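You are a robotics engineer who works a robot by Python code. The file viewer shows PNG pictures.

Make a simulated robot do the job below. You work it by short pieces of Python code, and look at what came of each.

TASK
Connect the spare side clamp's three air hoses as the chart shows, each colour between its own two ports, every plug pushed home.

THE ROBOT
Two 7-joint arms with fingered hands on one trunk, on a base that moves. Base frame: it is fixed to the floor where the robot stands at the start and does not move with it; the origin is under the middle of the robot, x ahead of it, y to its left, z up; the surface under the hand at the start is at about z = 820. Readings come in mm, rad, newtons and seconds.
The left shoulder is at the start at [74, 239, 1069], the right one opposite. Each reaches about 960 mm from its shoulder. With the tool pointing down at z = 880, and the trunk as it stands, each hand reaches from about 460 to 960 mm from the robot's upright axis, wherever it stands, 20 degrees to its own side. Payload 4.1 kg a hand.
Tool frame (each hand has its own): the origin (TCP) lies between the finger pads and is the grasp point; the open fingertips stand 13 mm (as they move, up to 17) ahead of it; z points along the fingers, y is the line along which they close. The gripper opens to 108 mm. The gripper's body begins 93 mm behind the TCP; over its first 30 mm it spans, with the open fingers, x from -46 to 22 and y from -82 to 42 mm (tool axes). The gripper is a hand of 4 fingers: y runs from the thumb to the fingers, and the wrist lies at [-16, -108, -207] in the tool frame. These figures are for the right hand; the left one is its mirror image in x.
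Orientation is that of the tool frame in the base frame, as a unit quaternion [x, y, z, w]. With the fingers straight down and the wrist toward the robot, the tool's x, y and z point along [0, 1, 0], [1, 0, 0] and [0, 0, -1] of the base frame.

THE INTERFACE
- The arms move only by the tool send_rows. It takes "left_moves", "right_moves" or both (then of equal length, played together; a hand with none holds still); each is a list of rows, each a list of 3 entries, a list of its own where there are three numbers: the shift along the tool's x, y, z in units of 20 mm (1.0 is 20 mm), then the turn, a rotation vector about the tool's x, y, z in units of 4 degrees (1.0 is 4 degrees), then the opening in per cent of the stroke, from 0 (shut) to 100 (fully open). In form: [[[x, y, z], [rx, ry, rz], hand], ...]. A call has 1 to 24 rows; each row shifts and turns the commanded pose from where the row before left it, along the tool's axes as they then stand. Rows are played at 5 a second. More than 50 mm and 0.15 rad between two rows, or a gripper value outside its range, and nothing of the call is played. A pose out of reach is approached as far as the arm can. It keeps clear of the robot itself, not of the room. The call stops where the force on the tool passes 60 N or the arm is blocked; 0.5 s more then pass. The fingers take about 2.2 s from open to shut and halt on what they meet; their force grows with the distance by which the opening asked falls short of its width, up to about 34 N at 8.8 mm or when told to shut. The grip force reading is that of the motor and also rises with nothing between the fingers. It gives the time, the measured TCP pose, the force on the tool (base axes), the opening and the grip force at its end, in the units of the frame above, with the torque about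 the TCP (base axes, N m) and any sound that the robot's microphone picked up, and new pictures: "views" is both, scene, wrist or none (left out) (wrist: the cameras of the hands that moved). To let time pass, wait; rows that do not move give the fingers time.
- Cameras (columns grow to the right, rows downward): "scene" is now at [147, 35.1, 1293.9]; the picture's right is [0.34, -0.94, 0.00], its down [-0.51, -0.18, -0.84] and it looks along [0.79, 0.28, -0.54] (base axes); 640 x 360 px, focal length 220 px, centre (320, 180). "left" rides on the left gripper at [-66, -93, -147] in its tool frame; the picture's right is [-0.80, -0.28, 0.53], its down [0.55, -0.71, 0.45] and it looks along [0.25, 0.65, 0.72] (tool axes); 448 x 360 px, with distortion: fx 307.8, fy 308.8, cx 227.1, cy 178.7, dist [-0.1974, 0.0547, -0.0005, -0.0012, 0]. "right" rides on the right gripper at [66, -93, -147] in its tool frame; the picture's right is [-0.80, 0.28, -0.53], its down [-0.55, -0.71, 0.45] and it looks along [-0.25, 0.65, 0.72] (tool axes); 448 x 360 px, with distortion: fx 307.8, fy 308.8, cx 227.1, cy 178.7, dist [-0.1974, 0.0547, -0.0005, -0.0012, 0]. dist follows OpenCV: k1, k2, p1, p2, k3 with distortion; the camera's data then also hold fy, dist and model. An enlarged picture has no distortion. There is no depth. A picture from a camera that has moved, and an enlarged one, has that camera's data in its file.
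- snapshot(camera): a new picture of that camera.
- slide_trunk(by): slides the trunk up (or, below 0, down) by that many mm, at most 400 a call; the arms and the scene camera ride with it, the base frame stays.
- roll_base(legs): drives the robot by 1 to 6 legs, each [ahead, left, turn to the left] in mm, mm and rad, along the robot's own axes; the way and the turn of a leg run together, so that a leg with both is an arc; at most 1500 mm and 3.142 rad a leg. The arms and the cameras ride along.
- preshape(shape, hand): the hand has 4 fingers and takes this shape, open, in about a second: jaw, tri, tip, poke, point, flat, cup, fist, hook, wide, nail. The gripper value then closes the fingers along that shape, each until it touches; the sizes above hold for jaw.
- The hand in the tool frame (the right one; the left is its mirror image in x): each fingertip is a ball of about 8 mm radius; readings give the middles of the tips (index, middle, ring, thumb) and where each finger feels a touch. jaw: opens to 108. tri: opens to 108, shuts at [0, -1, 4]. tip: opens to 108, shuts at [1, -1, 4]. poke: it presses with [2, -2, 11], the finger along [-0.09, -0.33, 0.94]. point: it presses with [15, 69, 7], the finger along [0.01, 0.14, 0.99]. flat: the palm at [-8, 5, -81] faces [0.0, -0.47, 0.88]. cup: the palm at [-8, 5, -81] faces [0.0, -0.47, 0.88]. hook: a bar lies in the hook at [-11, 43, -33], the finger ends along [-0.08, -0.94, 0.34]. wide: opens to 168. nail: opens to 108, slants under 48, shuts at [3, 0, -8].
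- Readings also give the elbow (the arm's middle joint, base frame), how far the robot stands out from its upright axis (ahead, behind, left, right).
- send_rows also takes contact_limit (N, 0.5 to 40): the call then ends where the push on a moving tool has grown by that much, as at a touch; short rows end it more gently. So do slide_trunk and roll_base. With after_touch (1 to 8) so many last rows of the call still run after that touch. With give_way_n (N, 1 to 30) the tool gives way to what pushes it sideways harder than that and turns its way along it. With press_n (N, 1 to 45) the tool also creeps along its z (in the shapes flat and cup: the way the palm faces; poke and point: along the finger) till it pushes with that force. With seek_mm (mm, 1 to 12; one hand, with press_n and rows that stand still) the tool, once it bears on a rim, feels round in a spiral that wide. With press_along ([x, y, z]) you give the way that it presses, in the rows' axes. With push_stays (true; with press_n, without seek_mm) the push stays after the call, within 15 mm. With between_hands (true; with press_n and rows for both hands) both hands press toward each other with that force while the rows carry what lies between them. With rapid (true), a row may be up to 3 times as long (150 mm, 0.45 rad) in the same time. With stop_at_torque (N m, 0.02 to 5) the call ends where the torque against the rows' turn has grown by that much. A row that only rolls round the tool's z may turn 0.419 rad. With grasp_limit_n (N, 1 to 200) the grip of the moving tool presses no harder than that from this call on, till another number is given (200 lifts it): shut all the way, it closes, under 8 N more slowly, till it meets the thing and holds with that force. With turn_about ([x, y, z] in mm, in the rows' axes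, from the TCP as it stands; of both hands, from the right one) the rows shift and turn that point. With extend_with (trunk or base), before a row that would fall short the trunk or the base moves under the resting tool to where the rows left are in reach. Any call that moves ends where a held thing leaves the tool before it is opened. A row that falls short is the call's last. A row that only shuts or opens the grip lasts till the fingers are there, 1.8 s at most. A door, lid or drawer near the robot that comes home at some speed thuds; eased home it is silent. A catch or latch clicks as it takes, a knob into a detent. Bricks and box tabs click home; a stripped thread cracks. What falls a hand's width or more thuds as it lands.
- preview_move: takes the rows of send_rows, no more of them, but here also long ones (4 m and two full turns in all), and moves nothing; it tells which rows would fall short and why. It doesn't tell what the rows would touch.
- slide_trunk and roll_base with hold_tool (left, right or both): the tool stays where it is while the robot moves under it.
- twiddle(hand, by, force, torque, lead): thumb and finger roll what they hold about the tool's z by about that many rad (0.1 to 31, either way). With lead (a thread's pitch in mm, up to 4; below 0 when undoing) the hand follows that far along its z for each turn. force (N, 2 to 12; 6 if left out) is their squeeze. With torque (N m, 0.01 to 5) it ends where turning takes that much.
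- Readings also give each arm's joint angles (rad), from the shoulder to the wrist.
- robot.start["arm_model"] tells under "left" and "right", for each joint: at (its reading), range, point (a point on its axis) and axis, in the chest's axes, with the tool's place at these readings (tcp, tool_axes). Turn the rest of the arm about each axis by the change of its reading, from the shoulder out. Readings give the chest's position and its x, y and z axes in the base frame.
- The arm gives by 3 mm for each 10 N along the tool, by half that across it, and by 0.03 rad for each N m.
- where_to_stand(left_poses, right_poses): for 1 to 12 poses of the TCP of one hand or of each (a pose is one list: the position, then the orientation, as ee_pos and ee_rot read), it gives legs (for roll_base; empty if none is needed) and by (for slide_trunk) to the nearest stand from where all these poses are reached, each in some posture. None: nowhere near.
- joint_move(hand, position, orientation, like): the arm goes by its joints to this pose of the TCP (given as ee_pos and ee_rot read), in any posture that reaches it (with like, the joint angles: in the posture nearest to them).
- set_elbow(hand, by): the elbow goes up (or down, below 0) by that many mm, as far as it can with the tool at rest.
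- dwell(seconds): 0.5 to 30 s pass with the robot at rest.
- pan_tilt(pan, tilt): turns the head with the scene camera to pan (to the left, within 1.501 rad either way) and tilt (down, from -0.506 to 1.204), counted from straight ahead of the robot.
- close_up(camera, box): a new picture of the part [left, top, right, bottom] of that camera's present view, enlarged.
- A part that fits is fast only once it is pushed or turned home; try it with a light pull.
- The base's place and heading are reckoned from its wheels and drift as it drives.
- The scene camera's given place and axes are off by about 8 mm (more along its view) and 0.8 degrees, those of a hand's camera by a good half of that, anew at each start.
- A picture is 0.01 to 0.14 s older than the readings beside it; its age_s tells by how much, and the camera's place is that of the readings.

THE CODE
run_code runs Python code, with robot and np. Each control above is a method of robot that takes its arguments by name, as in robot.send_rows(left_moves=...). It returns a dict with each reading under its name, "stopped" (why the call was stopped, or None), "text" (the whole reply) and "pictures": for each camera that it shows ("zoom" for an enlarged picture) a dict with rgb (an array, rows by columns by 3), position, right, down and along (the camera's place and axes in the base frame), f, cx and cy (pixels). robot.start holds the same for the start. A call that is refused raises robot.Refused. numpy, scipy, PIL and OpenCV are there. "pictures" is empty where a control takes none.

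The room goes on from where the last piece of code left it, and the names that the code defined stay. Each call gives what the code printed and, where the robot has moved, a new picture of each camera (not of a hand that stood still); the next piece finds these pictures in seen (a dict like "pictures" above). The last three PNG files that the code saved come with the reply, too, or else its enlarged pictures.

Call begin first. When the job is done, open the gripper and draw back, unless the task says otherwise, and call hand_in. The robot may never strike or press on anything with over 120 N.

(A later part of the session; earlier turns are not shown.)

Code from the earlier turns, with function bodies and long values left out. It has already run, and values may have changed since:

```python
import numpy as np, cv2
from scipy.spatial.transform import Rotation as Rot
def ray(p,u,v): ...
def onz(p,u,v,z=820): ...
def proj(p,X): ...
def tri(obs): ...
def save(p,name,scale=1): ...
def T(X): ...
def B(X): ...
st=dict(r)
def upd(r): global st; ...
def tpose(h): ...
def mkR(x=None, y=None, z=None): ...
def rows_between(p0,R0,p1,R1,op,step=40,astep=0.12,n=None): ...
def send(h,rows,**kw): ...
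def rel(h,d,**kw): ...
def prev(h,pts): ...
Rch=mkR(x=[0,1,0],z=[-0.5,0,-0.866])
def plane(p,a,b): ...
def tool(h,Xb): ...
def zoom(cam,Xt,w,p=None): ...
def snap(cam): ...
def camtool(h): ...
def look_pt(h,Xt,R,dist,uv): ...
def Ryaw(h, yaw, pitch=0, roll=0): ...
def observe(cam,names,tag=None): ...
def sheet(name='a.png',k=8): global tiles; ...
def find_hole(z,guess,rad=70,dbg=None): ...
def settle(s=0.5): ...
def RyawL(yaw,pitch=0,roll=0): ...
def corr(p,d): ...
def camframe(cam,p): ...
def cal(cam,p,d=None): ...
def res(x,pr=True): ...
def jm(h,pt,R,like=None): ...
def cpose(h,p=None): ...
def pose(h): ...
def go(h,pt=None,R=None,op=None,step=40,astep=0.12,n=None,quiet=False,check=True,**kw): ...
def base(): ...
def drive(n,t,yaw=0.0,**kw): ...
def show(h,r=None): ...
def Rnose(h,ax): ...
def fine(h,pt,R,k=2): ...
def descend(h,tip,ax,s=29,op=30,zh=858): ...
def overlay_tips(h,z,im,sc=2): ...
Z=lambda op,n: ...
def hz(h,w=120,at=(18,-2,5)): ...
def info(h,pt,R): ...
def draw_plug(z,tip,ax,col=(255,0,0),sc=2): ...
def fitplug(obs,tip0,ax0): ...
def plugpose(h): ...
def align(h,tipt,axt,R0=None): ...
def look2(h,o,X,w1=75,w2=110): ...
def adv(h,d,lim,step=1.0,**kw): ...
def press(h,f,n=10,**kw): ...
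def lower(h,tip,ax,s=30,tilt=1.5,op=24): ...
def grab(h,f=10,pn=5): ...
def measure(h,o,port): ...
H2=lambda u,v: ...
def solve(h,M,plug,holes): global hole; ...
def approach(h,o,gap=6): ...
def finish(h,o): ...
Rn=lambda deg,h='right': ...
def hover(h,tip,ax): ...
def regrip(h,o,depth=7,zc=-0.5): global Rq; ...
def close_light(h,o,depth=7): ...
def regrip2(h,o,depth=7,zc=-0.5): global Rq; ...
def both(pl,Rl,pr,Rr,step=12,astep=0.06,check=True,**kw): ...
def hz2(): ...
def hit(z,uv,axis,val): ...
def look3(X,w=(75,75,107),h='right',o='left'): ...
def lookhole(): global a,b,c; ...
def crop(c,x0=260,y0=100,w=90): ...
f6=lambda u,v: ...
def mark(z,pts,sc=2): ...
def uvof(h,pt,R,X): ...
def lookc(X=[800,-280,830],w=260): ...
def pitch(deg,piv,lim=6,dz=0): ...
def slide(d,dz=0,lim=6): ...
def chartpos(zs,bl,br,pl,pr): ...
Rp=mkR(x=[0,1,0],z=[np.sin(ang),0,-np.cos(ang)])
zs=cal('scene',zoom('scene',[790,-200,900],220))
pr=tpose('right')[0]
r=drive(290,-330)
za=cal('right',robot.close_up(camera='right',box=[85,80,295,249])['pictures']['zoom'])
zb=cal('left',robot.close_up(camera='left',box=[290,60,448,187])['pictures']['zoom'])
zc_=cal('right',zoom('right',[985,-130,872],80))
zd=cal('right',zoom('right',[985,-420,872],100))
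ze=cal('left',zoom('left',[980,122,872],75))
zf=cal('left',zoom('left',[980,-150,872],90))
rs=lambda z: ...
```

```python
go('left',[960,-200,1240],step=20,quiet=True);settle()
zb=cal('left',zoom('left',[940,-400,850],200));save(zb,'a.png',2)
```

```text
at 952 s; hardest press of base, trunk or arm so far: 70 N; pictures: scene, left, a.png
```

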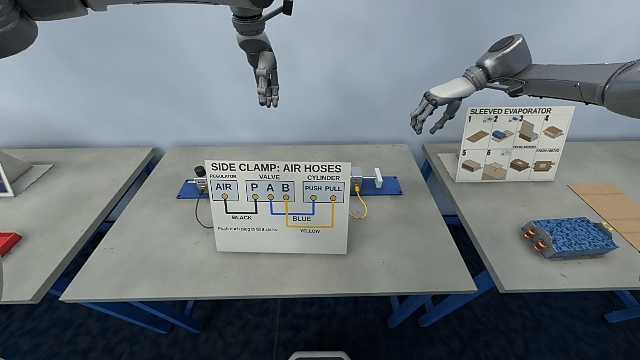

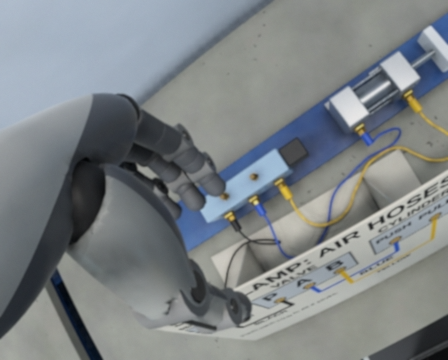

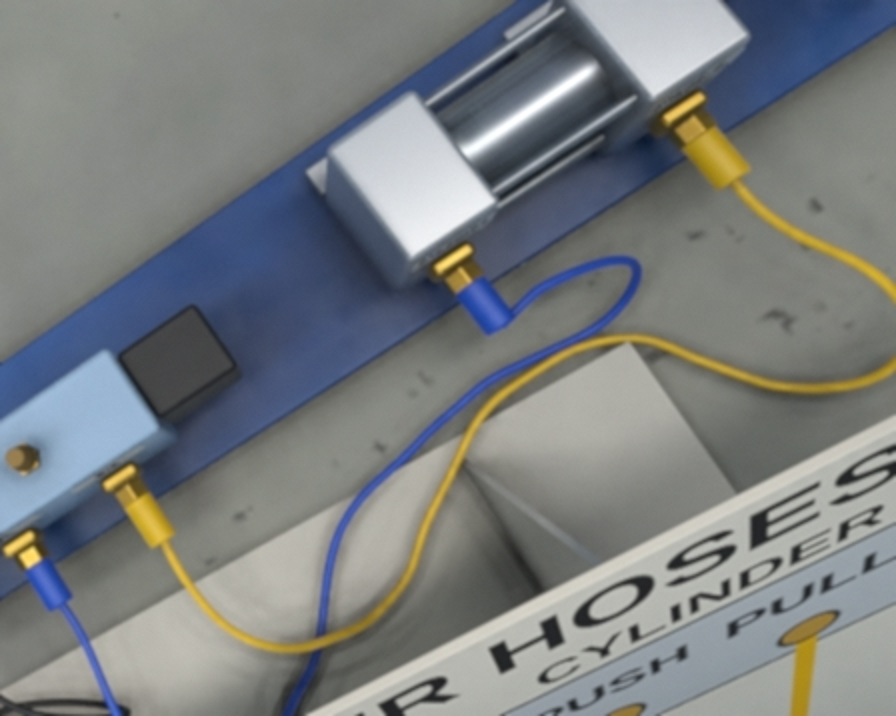

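```python
zd=cal('right',zoom('right',[950,-420,845],110));zb=cal('left',zoom('left',[950,-420,845],110))
save(np.hstack([zb['rgb'],zd['rgb']]),'a.png',2)
def curve(z,col):
    im=np.asarray(z['rgb']).astype(float);r,g,b=im[...,0],im[...,1],im[...,2]
    return (b>110)&(b>1.75*r)&(b>1.5*g) if col=='b' else (r>130)&(b<0.35*r)&(g>0.75*r)
mL,mR=curve(zb,'b'),curve(zd,'b')
save(np.hstack([mL,mR]).astype(np.uint8)[...,None].repeat(3,2)*255,'b.png',1)
```

```text
at 952 s; hardest press of base, trunk or arm so far: 70 N; pictures: a.png, b.png
```

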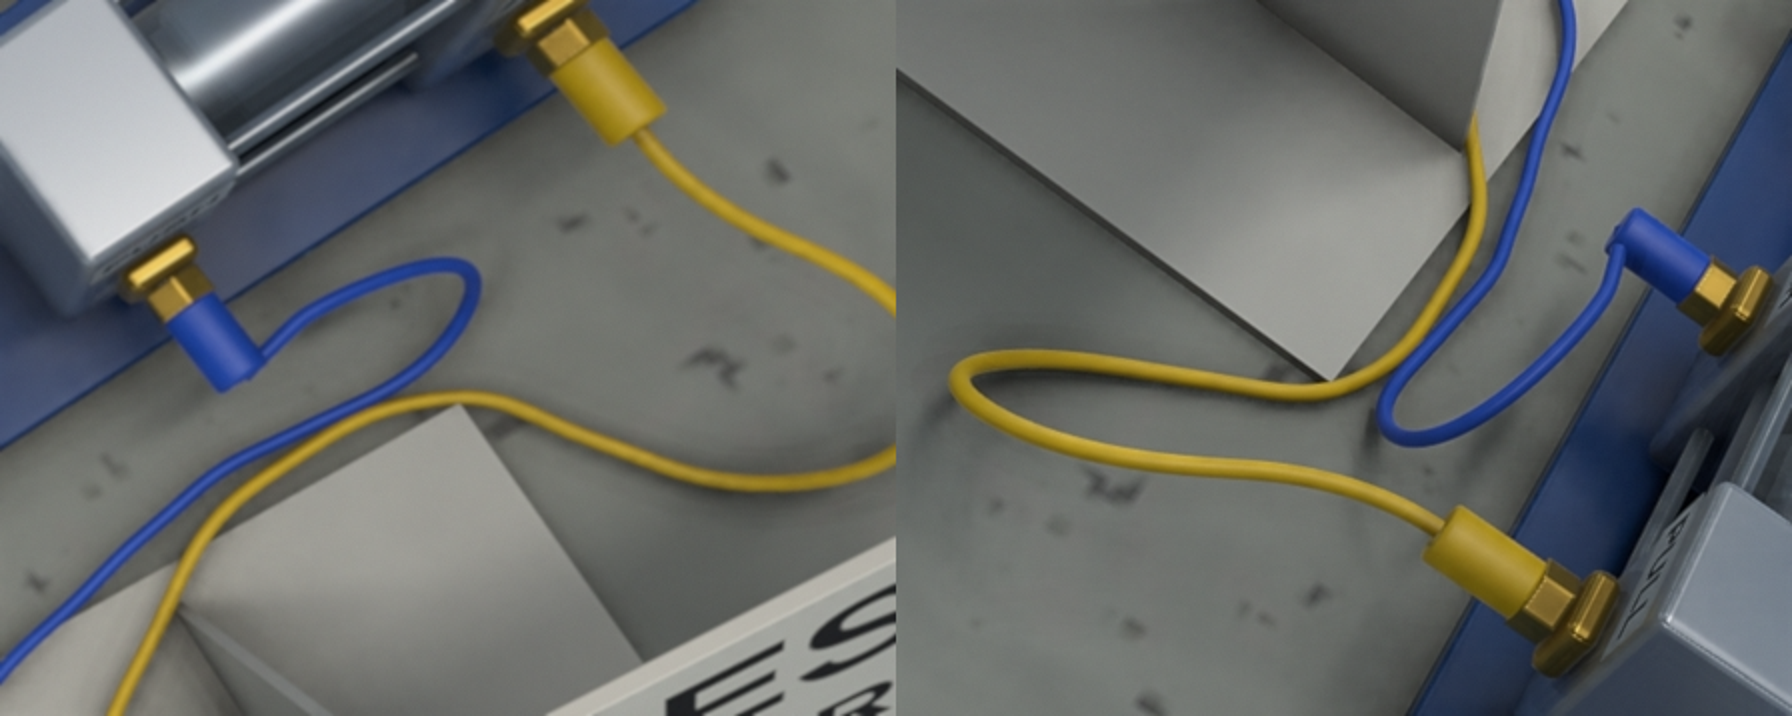

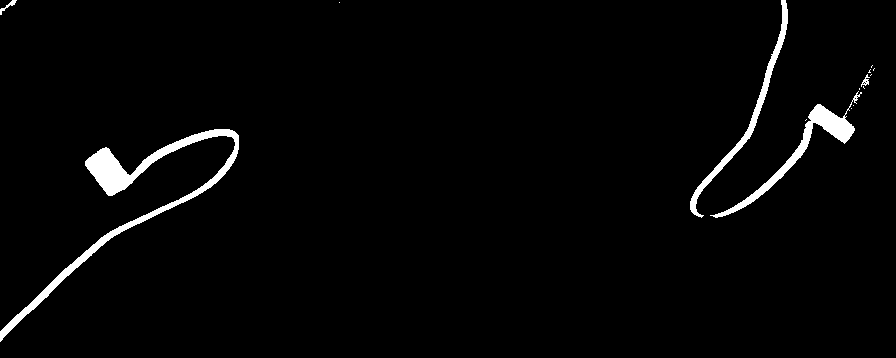

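```python
Lp=[(250,368),(300,320),(360,288),(420,268),(460,268),(474,290),(450,335),(400,380),(320,424),(230,466)]
Rp_=np.array([(1618,240),(1610,285),(1575,335),(1525,385),(1470,420),(1425,438),(1395,433),(1384,410),(1395,380),(1440,332),(1492,278),(1520,205),(1550,110)],float)-[896,0]
dense=np.vstack([np.linspace(Rp_[i],Rp_[i+1],12) for i in range(len(Rp_)-1)])
for uv in Lp:
    res=[]
    for k,q in enumerate(dense):
        X,e=tri([(zb,*H2(*uv)),(zd,*H2(*q))]);res.append((np.max(e),k,T(X)))
    res=[r for r in res if 815<r[2][2]<885];res.sort(key=lambda r:r[0]);out=[]
    for r_ in res:
        if all(abs(r_[1]-o[1])>14 for o in out) and r_[0]<2.5: out.append(r_)
    print(uv,[(round(o[0],1),o[1],np.round(o[2]).tolist()) for o in out[:3]])
for nm,ul,ur in [('foot corner',(461,405),(1333-896,378)),('PULL rear',(640,132),(1440-896,530)),('PUSH rear',(242,374),(1620-896,235))]:
    X,e=tri([(zb,*H2(*ul)),(zd,*H2(*ur))]);print(nm,T(X),e)
```

```text
(250, 368) [(np.float64(0.1), 5, [979.0, -376.0, 867.0]), (np.float64(0.1), 37, [981.0, -385.0, 821.0]), (np.float64(1.5), 20, [982.0, -380.0, 848.0])]
(300, 320) [(np.float64(0.8), 23, [982.0, -393.0, 858.0]), (np.float64(1.7), 8, [981.0, -389.0, 877.0])]
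(360, 288) [(np.float64(0.8), 23, [981.0, -405.0, 871.0]), (np.float64(2.5), 38, [980.0, -411.0, 850.0])]
(420, 268) [(np.float64(0.0), 28, [978.0, -417.0, 876.0]), (np.float64(2.3), 43, [977.0, -423.0, 855.0])]
(460, 268) [(np.float64(0.0), 43, [974.0, -428.0, 861.0]), (np.float64(2.2), 28, [975.0, -422.0, 882.0])]
(474, 290) [(np.float64(0.0), 57, [968.0, -432.0, 847.0])]
(450, 335) [(np.float64(0.0), 71, [962.0, -425.0, 832.0]), (np.float64(2.1), 119, [959.0, -413.0, 878.0])]
(400, 380) [(np.float64(0.0), 81, [959.0, -413.0, 819.0]), (np.float64(0.2), 119, [958.0, -401.0, 866.0]), (np.float64(1.2), 104, [957.0, -407.0, 841.0])]
(320, 424) [(np.float64(0.1), 119, [959.0, -385.0, 848.0]), (np.float64(1.1), 104, [958.0, -391.0, 821.0])]
(230, 466) [(np.float64(0.7), 119, [961.0, -366.0, 826.0])]
foot corner [ 944.3 -418.9  826.6] [0.9 0.9]
PULL rear [ 977.9 -471.2  873.5] [0.6 0.6]
PUSH rear [ 977.5 -372.7  872. ] [1.1 1.1]
at 952 s; hardest press of base, trunk or arm so far: 70 N; pictures: none, as the robot has not moved
```

```python
Rk=Rot.from_rotvec(B(np.array([np.radians(18),0,0])))*Ryaw('right',30,0)
print([np.round(T(Rk.apply(v)),2).tolist() for v in np.eye(3)])
IDX=np.array([9,61,4.])
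tcp_for=lambda X:T(B(X)-Rk.apply(IDX))
for X in ([985,-424,853],[935,-417,850]):
    p=tcp_for(X);print('TCP',p)
    for nm,v in [('mid',[-10,62,4]),('thumb',[-7,-61,2]),('cam',[66,-93,-147]),('wrist',[-16,-108,-207]),('body+x',[25,42,-93]),('body+x2',[25,-82,-123]),('knuck',[25,78,-40]),('knuck-',[-30,78,-40]),('ring',[-40,20,-50]),('palm top',[25,20,-140])]:
        q=T(B(p)+Rk.apply(v));print('  ',nm,np.round(q).tolist(),'panel n',round(765+(q[2]-821)*0.577))
p0,R0=pose('right');W=[(B([900,-640,1100]),Rk),(B(tcp_for([985,-424,853])+[0,-60,120]),Rk),(B(tcp_for([985,-424,853])+[0,0,70]),Rk),(B(tcp_for([985,-424,853])),Rk),(B(tcp_for([935,-417,850])),Rk)]
rows=[];pp,RR=p0,R0
for p1,R1 in W: rows+=rows_between(pp,RR,p1,R1,100,n=4);pp,RR=p1,R1
print(robot.preview_move(right_moves=rows)['text'])
```

```text
[[-0.5, 0.82, 0.27], [0.87, 0.48, 0.15], [0.0, 0.31, -0.95]]
TCP [ 936.7 -461.7  845. ]
   mid [995.0, -439.0, 848.0] panel n 781
   thumb [887.0, -496.0, 832.0] panel n 771
   cam [823.0, -497.0, 988.0] panel n 861
   wrist [851.0, -590.0, 1021.0] panel n 880
   body+x [961.0, -450.0, 947.0] panel n 837
   body+x2 [853.0, -518.0, 956.0] panel n 843
   knuck [992.0, -416.0, 902.0] panel n 812
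   knuck- [1019.0, -462.0, 887.0] panel n 803
   ring [974.0, -501.0, 885.0] panel n 802
   palm top [941.0, -475.0, 988.0] panel n 861
TCP [ 886.7 -454.7  842. ]
   mid [945.0, -432.0, 845.0] panel n 779
   thumb [837.0, -489.0, 829.0] panel n 769
   cam [773.0, -490.0, 985.0] panel n 860
   wrist [801.0, -583.0, 1018.0] panel n 879
   body+x [911.0, -443.0, 944.0] panel n 836
   body+x2 [803.0, -511.0, 953.0] panel n 841
   knuck [942.0, -409.0, 899.0] panel n 810
   knuck- [969.0, -455.0, 884.0] panel n 801
   ring [924.0, -494.0, 882.0] panel n 800
   palm top [891.0, -468.0, 985.0] panel n 860
every row is in reach
right fingertips at the last pose, as now bent (base frame): [[999.0, -58.0, 845.0], [1014.0, -67.0, 840.0], [1016.0, -121.0, 891.0], [978.0, -101.0, 835.0]]
at 952 s; hardest press of base, trunk or arm so far: 70 N; pictures: scene
```

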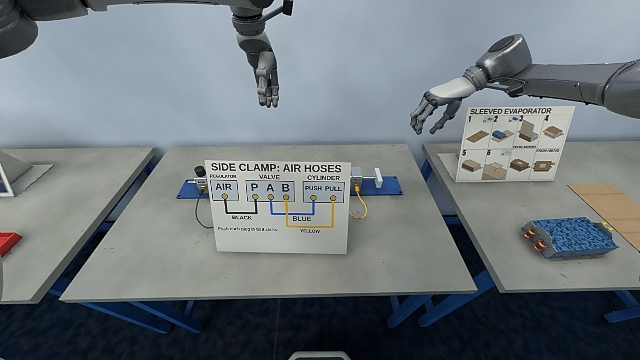

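```python
Rk=Rot.from_rotvec(B(np.array([0,np.radians(-2),0])))*Rot.from_rotvec(B(np.array([np.radians(11),0,0])))*Ryaw('right',20,0)
print([np.round(T(Rk.apply(v)),2).tolist() for v in np.eye(3)])
for X in ([986,-421,855],[938,-417,853]):
    p=tcp_for(X);print('TCP',p)
    for nm,v in [('mid',[-10,62,4]),('thumb',[-7,-61,2]),('cam',[66,-93,-147]),('wrist',[-16,-108,-207]),('body+x',[25,42,-93]),('body+x2',[25,-82,-123]),('idx knuck',[18,78,-40]),('mid knuck',[-19,78,-40]),('ring',[-36,45,-48]),('palm top',[25,-20,-140])]:
        q=T(B(p)+Rk.apply(v));print('  ',nm,np.round(q).tolist(),'panel n',round(765+(q[2]-821)*0.577))
go('right',[900,-640,1080],Rk,step=20,astep=0.08,op=100)
go('right',tcp_for([975,-540,925]),Rk,step=12,contact_limit=3);r=settle();print(st['right_fingertips'])
zb=cal('left',zoom('left',[930,-450,880],220));save(zb,'a.png',2)
```

```text
[[-0.35, 0.92, 0.17], [0.94, 0.34, 0.1], [0.03, 0.19, -0.98]]
TCP [ 931.8 -450.5  851.4]
   mid [994.0, -438.0, 852.0] panel n 783
   thumb [877.0, -477.0, 842.0] panel n 777
   cam [817.0, -449.0, 998.0] panel n 867
   wrist [829.0, -541.0, 1041.0] panel n 892
   body+x [959.0, -431.0, 951.0] panel n 840
   body+x2 [842.0, -478.0, 968.0] panel n 850
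   idx knuck [997.0, -415.0, 901.0] panel n 811
   mid knuck [1010.0, -450.0, 895.0] panel n 808
   ring [985.0, -478.0, 897.0] panel n 809
   palm top [900.0, -461.0, 991.0] panel n 863
TCP [ 883.8 -446.5  849.4]
   mid [946.0, -434.0, 850.0] panel n 782
   thumb [829.0, -473.0, 840.0] panel n 776
   cam [769.0, -445.0, 996.0] panel n 866
   wrist [781.0, -537.0, 1039.0] panel n 891
   body+x [911.0, -427.0, 949.0] panel n 839
   body+x2 [794.0, -474.0, 966.0] panel n 849
   idx knuck [949.0, -411.0, 899.0] panel n 810
   mid knuck [962.0, -446.0, 893.0] panel n 807
   ring [937.0, -474.0, 895.0] panel n 808
   palm top [852.0, -457.0, 989.0] panel n 862
right pos [ 900.1 -639.7 1080.1] x [-0.346, 0.923, 0.169] y [0.938, 0.333, 0.101] z [0.037, 0.193, -0.98]
   F [ 0.9  0.8 -0.3] M [-0.02, 0.01, 0.02] open 105.6 grip 0.0 elbow [ 560.9 -875.4 1462.8] q [1.916, 1.463, -2.489, 1.906, -0.525, 0.031, 2.569] clock 955.8
   > right joints allow a turn about the tool's z of: [0.0, -6.109]
right pos [ 919.9 -570.6  922.3] x [-0.349, 0.923, 0.162] y [0.936, 0.338, 0.096] z [0.034, 0.185, -0.982]
   F [ 0.9  0.8 -0.2] M [-0.0, -0.01, -0.01] open 105.6 grip 0.0 elbow [ 652.6 -839.7 1350.8] q [1.438, 1.168, -2.217, 1.77, -0.492, -0.248, 2.517] clock 963.9
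   > right joints allow a turn about the tool's z of: [3.142, -6.283]
[[8.9, 60.4, 3.7], [-8.8, 62.5, 3.3], [-27.4, -7.8, -60.1], [-7.8, -61.8, 2.1]]
at 964 s; hardest press of base, trunk or arm so far: 70 N; pictures: scene, right, a.png
```

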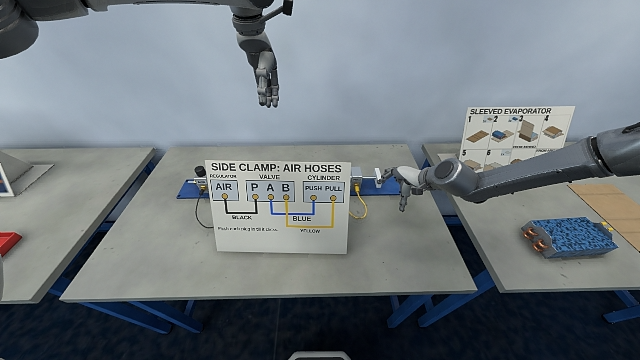

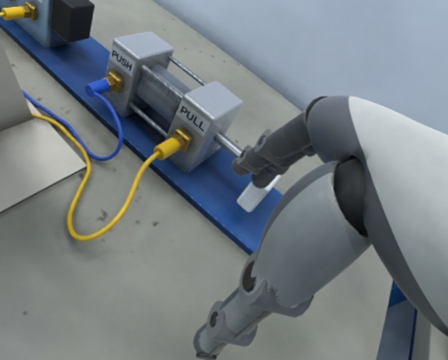

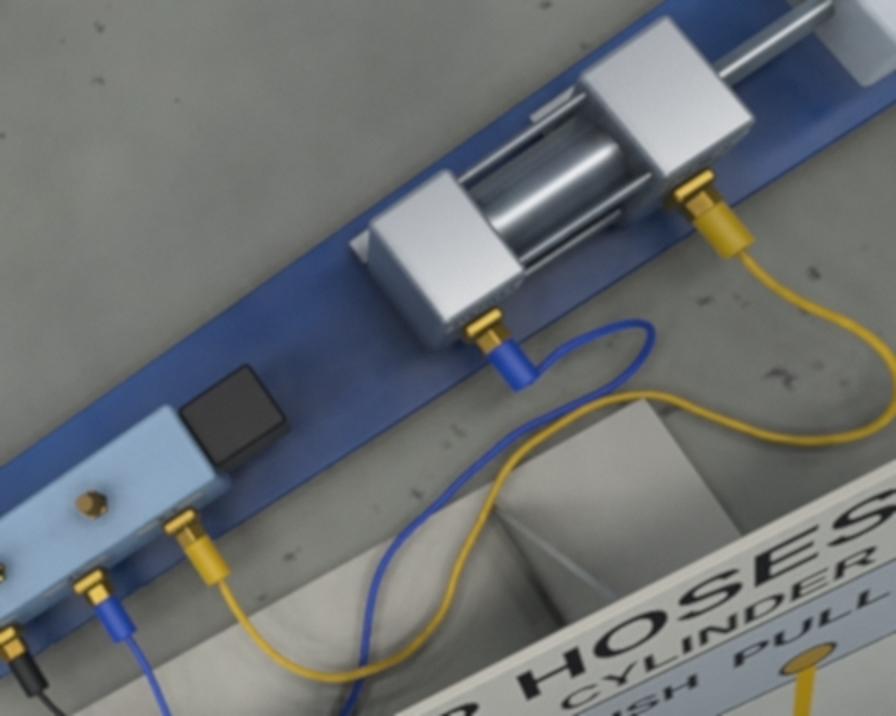

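```python
go('right',tcp_for([980,-470,912]),Rk,step=8,contact_limit=2,quiet=True)
go('right',tcp_for([984,-424,900]),Rk,step=6,contact_limit=2);r=settle()
def lookk():
    zb=cal('left',zoom('left',[950,-430,870],150));zr=cal('right',zoom('right',[970,-410,860],200));zs=cal('scene',zoom('scene',[880,-440,950],160))
    save(np.hstack([zb['rgb'],zr['rgb']]),'a.png',2);save(zs,'b.png',1.5);return zb,zr,zs
zb,zr,zs=lookk()
```

```text
right pos [ 932.2 -453.3  895.6] x [-0.351, 0.922, 0.16] y [0.935, 0.339, 0.102] z [0.04, 0.185, -0.982]
   F [-0.6 -0.1 -0.5] M [-0.04, -0.02, -0.02] open 105.6 grip 0.0 elbow [ 715.5 -759.  1321.4] q [1.447, 0.894, -2.217, 1.782, -0.199, -0.475, 2.382] clock 970.2
   > right joints allow a turn about the tool's z of: [2.094, -6.283]
at 971 s; hardest press of base, trunk or arm so far: 70 N; pictures: scene, right, a.png, b.png
```

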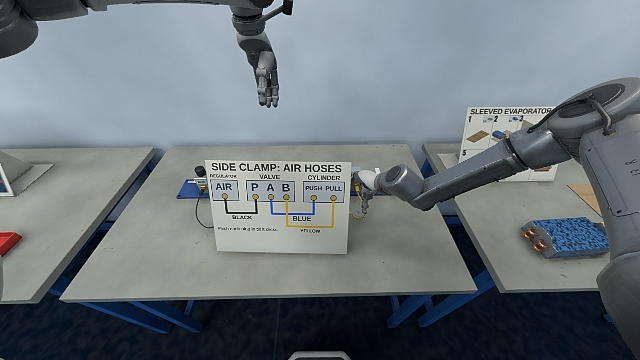

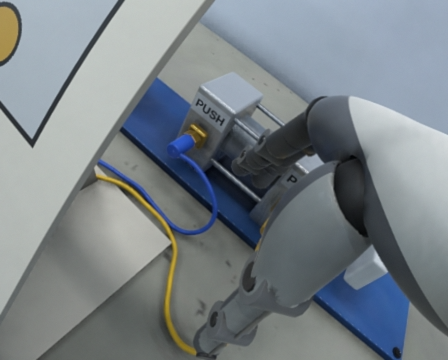

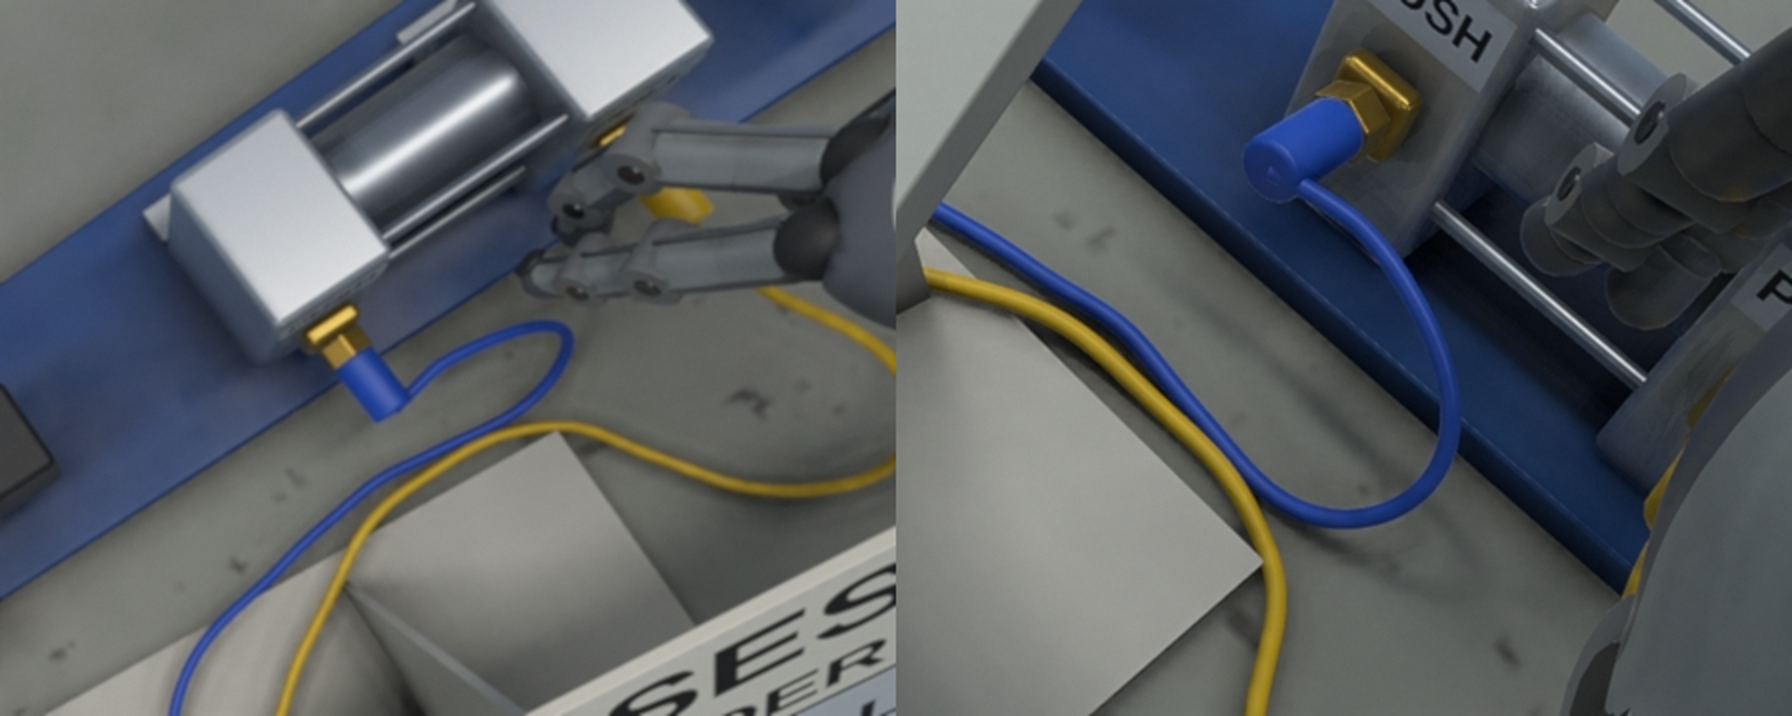

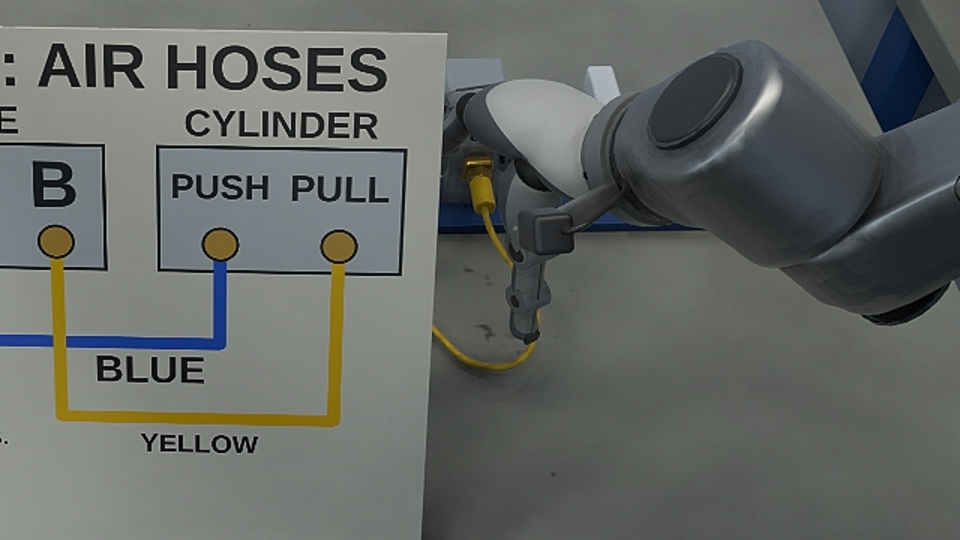

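```python
go('right',tcp_for([987,-419,893]),Rk,step=4,contact_limit=2,quiet=True)
go('right',tcp_for([987,-419,855]),Rk,step=3,contact_limit=2);r=settle();show('right',r)
zb,zr,zs=lookk()
```

```text
right pos [ 931.1 -449.2  848.8] x [-0.341, 0.926, 0.163] y [0.939, 0.328, 0.098] z [0.037, 0.187, -0.982]
   F [ 1.   0.1 -0.2] M [0.0, 0.01, -0.01] open 105.6 grip 0.0 elbow [ 719.1 -755.1 1276.3] q [1.337, 0.84, -2.168, 1.686, -0.243, -0.478, 2.389] clock 974.7
   > right joints allow a turn about the tool's z of: [2.269, -6.283]
right pos [ 931.  -449.4  848.8] x [-0.341, 0.926, 0.163] y [0.939, 0.328, 0.099] z [0.038, 0.187, -0.982]
   F [ 0.4  0.6 -0.5] M [0.04, 0.01, -0.01] open 105.6 grip 0.1 elbow [ 720.1 -751.1 1277.5] q [1.337, 0.84, -2.168, 1.686, -0.243, -0.478, 2.389] clock 975.3
   > right_mean force: [0.12, -0.09, 0.18]
at 975 s; hardest press of base, trunk or arm so far: 70 N; pictures: scene, right, a.png, b.png
```

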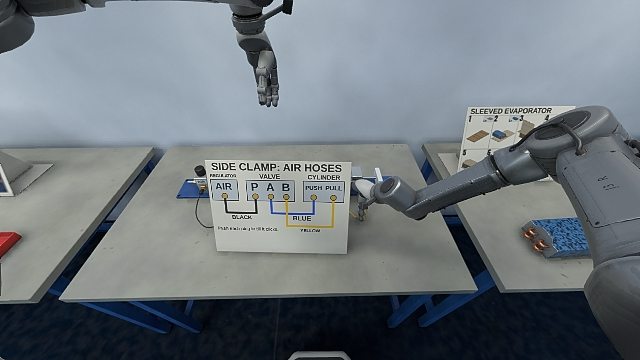

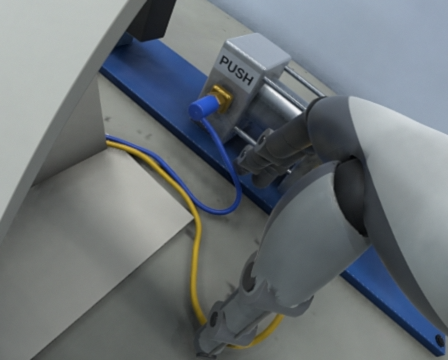

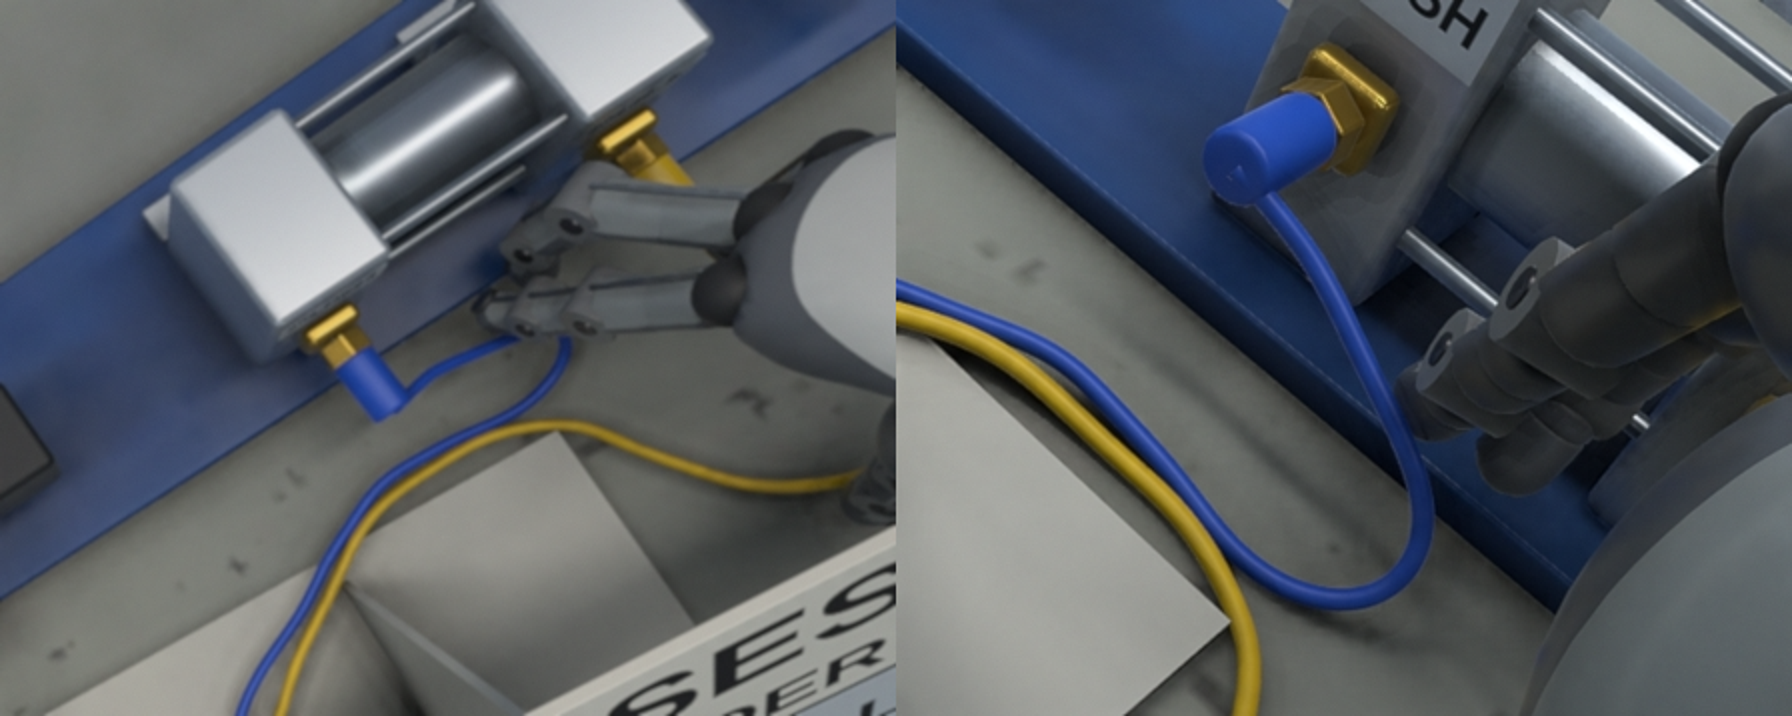

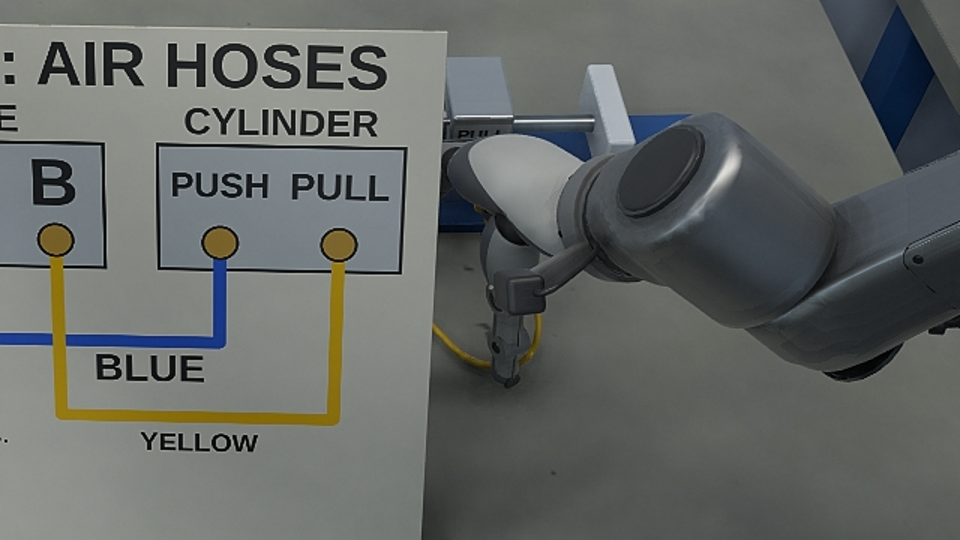

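```python
go('right',tcp_for([985,-419,850]),Rk,step=3,contact_limit=2,quiet=True)
go('right',tcp_for([958,-416,851]),Rk,step=3,contact_limit=2);r=settle()
zb,zr,zs=lookk()
```

```text
right pos [ 903.3 -444.   847.7] x [-0.349, 0.923, 0.164] y [0.936, 0.337, 0.098] z [0.036, 0.188, -0.982]
   F [ 0.3 -0.7  0.2] M [-0.02, 0.04, -0.02] open 104.3 grip 0.1 elbow [ 714.9 -761.5 1274.7] q [1.326, 0.852, -2.182, 1.759, -0.265, -0.546, 2.389] clock 978.4
   > right joints allow a turn about the tool's z of: [2.094, -6.283]
at 979 s; hardest press of base, trunk or arm so far: 70 N; pictures: scene, right, a.png, b.png
```

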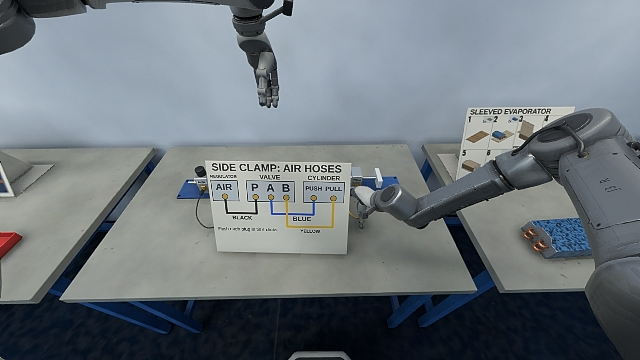

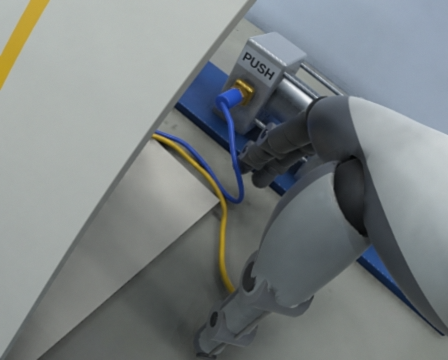

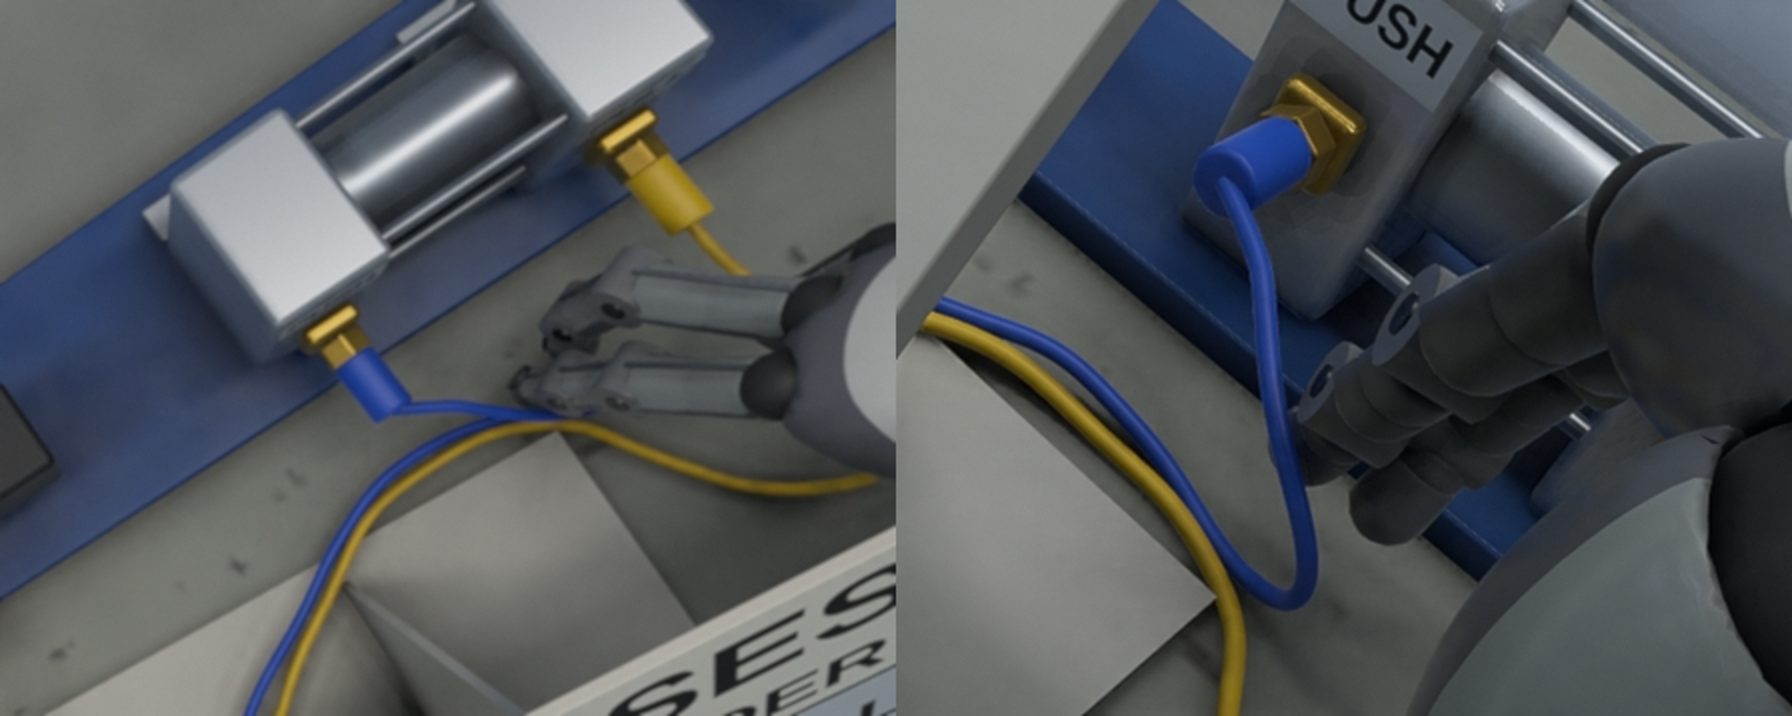

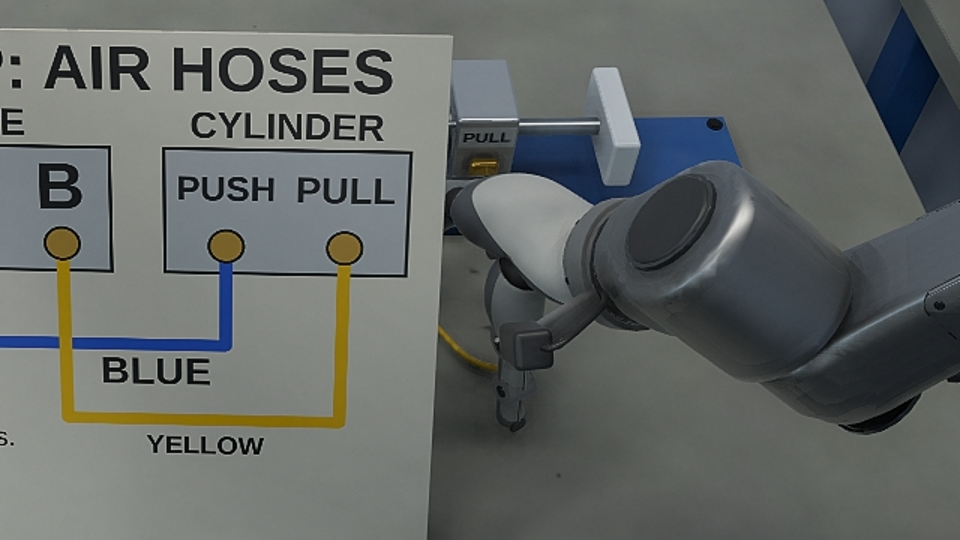

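```python
go('right',tcp_for([927,-414,848]),Rk,step=3,contact_limit=2);r=settle()
zb1=cal('left',zoom('left',[950,-430,870],150))
go('right',tcp_for([945,-425,870]),Rk,step=4,contact_limit=2,quiet=True)
go('right',tcp_for([965,-450,915]),Rk,step=6,contact_limit=2,quiet=True);r=settle(2)
zb,zr,zs=lookk();save(zb1,'b.png',2)
```

```text
right pos [ 873.4 -445.4  846.4] x [-0.347, 0.922, 0.171] y [0.937, 0.336, 0.094] z [0.029, 0.193, -0.981]
   F [ 0.6 -0.7  0. ] M [-0.0, -0.01, 0.0] open 105.5 grip 0.1 elbow [ 706.2 -770.3 1269.3] q [1.307, 0.883, -2.182, 1.859, -0.269, -0.62, 2.361] clock 981.6
   > right joints allow a turn about the tool's z of: [2.094, -6.283]
at 989 s; hardest press of base, trunk or arm so far: 70 N; pictures: scene, right, a.png, b.png
```

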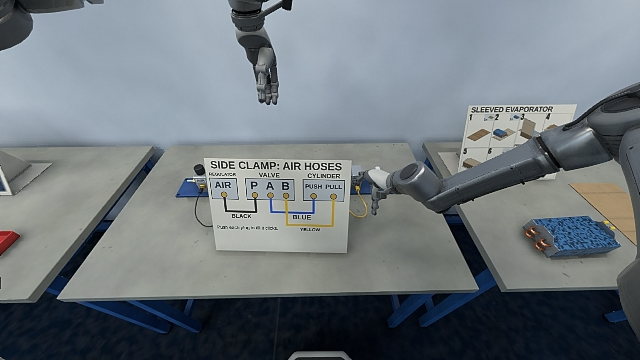

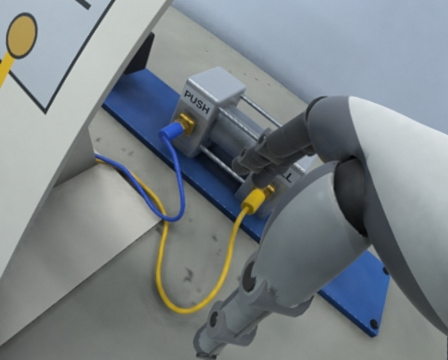

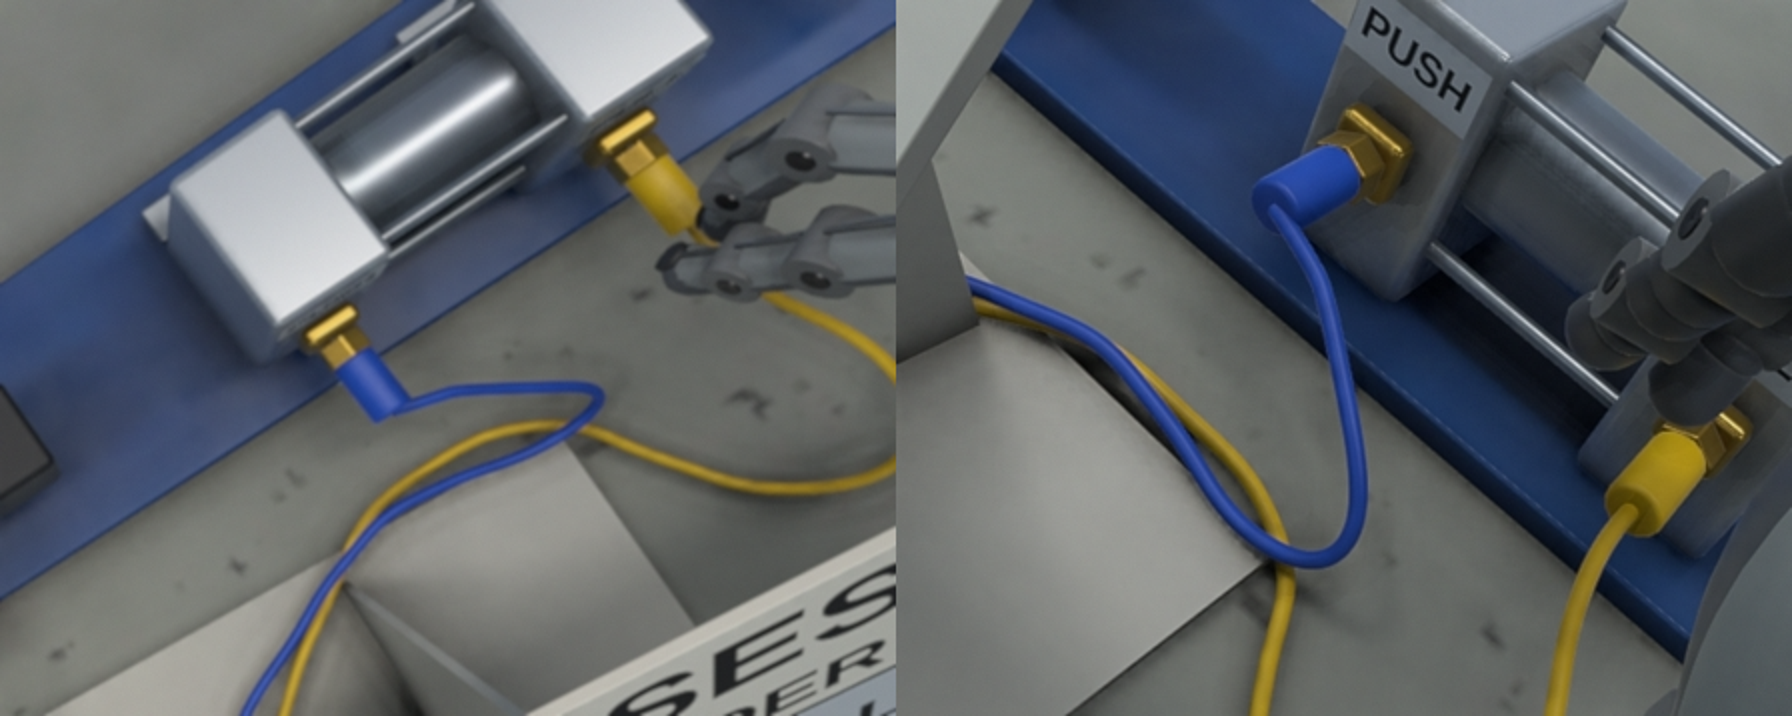

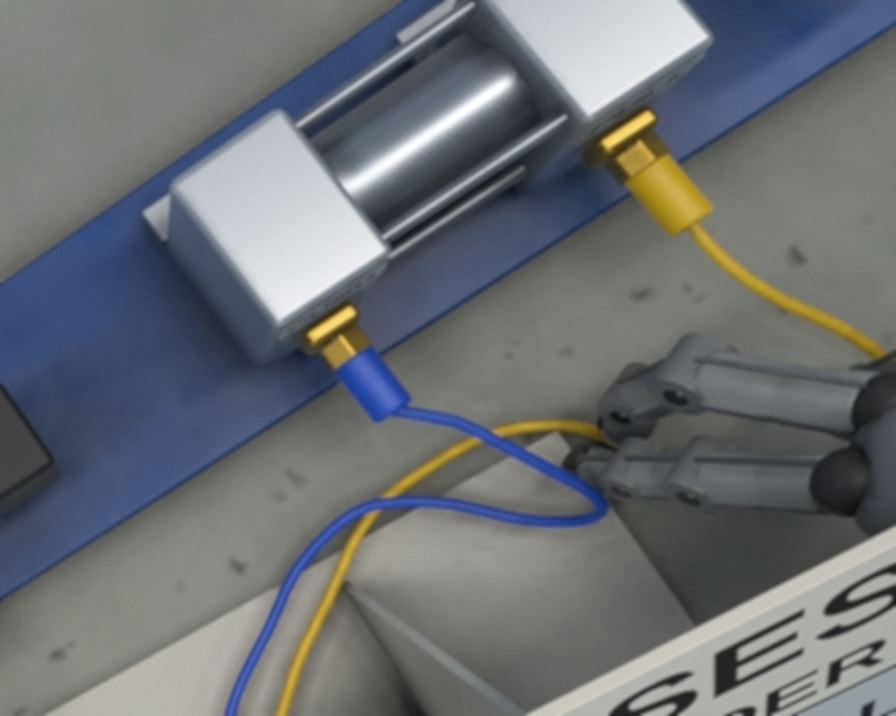

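```python
Rk=Rot.from_rotvec(B(np.array([0,np.radians(-2),0])))*Rot.from_rotvec(B(np.array([np.radians(25),0,0])))*Ryaw('right',22,0)
for X in ([979,-416,864],[946,-376,866]):
    p=tcp_for(X);print('TCP',p)
    for nm,v in [('mid',[-10,62,4]),('thumb',[-7,-61,2]),('cam',[66,-93,-147]),('wrist',[-16,-108,-207]),('body+x',[25,42,-93]),('body+x2',[25,-82,-123]),('thumb base',[25,-60,-70]),('idx knuck',[18,78,-40]),('mid knuck',[-19,78,-40]),('ring',[-36,45,-48]),('ring2',[-36,10,-45]),('palm top',[25,-20,-140])]:
        q=T(B(p)+Rk.apply(v));print('  ',nm,np.round(q).tolist(),'panel n',round(765+(q[2]-821)*0.577))
p0,R0=pose('right');W=[(B(tcp_for([975,-425,915])),Rk),(B(tcp_for([979,-416,864])),Rk),(B(tcp_for([946,-376,866])),Rk)]
rows=[];pp,RR=p0,R0
for p1,R1 in W: rows+=rows_between(pp,RR,p1,R1,100,n=4);pp,RR=p1,R1
print(robot.preview_move(right_moves=rows)['text'])
```

```text
TCP [ 926.2 -446.   852.6]
   mid [987.0, -432.0, 857.0] panel n 786
   thumb [873.0, -472.0, 837.0] panel n 774
   cam [810.0, -484.0, 993.0] panel n 864
   wrist [826.0, -584.0, 1013.0] panel n 876
   body+x [952.0, -450.0, 954.0] panel n 842
   body+x2 [837.0, -505.0, 958.0] panel n 844
   thumb base [859.0, -475.0, 914.0] panel n 819
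   idx knuck [990.0, -421.0, 910.0] panel n 817
   mid knuck [1004.0, -452.0, 896.0] panel n 809
   ring [980.0, -481.0, 891.0] panel n 805
   ring2 [948.0, -492.0, 882.0] panel n 800
   palm top [894.0, -491.0, 985.0] panel n 860
TCP [ 893.2 -406.   854.6]
   mid [954.0, -392.0, 859.0] panel n 787
   thumb [840.0, -432.0, 839.0] panel n 775
   cam [777.0, -444.0, 995.0] panel n 865
   wrist [793.0, -544.0, 1015.0] panel n 877
   body+x [919.0, -410.0, 956.0] panel n 843
   body+x2 [804.0, -465.0, 960.0] panel n 845
   thumb base [826.0, -435.0, 916.0] panel n 820
   idx knuck [957.0, -381.0, 912.0] panel n 818
   mid knuck [971.0, -412.0, 898.0] panel n 810
   ring [947.0, -441.0, 893.0] panel n 807
   ring2 [915.0, -452.0, 884.0] panel n 801
   palm top [861.0, -451.0, 987.0] panel n 861
every row is in reach
right fingertips at the last pose, as now bent (base frame): [[1019.0, 13.0, 866.0], [1032.0, 2.0, 859.0], [1002.0, -82.0, 897.0], [942.0, -81.0, 838.0]]
at 989 s; hardest press of base, trunk or arm so far: 70 N; pictures: scene
```

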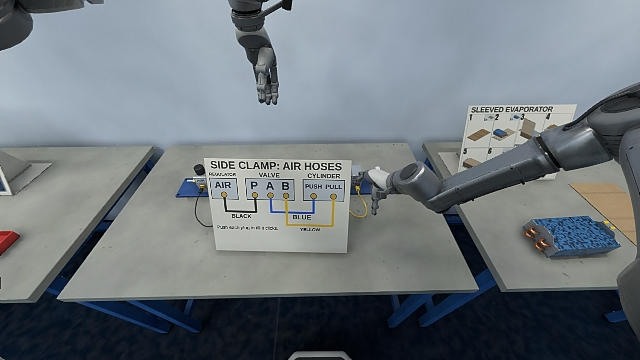

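```python
go('right',tcp_for([975,-425,915]),Rk,step=6,astep=0.04,contact_limit=2,quiet=True)
go('right',tcp_for([977,-412,890]),Rk,step=4,contact_limit=2,quiet=True)
go('right',tcp_for([977,-412,863]),Rk,step=3,contact_limit=2);settle()
zb1=cal('left',zoom('left',[950,-430,870],150))
go('right',tcp_for([955,-392,863]),Rk,step=3,contact_limit=2);settle()
zb,zr,zs=lookk();save(np.hstack([zb1['rgb'],cv2.resize(np.asarray(zs['rgb']),(637,358))]),'b.png',1.6)
```

```text
right pos [ 923.  -442.5  849.2] x [-0.389, 0.842, 0.375] y [0.921, 0.342, 0.188] z [0.03, 0.418, -0.908]
   F [ 0.2 -0.2 -0.3] M [0.01, -0.02, 0.01] open 105.5 grip 0.1 elbow [ 655.5 -811.5 1190. ] q [0.981, 0.944, -1.71, 1.602, -0.52, -0.225, 2.4] clock 995.4
   > right joints allow a turn about the tool's z of: [2.443, -6.283]
right pos [ 904.4 -420.9  852.5] x [-0.392, 0.841, 0.373] y [0.919, 0.342, 0.195] z [0.037, 0.419, -0.907]
   F [-0.4  0.6 -0.7] M [0.01, -0.0, -0.02] open 105.5 grip 0.1 elbow [ 662.1 -807.1 1191. ] q [1.005, 0.934, -1.761, 1.679, -0.49, -0.323, 2.384] clock 998.5
   > right joints allow a turn about the tool's z of: [2.443, -6.283]
at 999 s; hardest press of base, trunk or arm so far: 70 N; pictures: scene, right, a.png, b.png
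```

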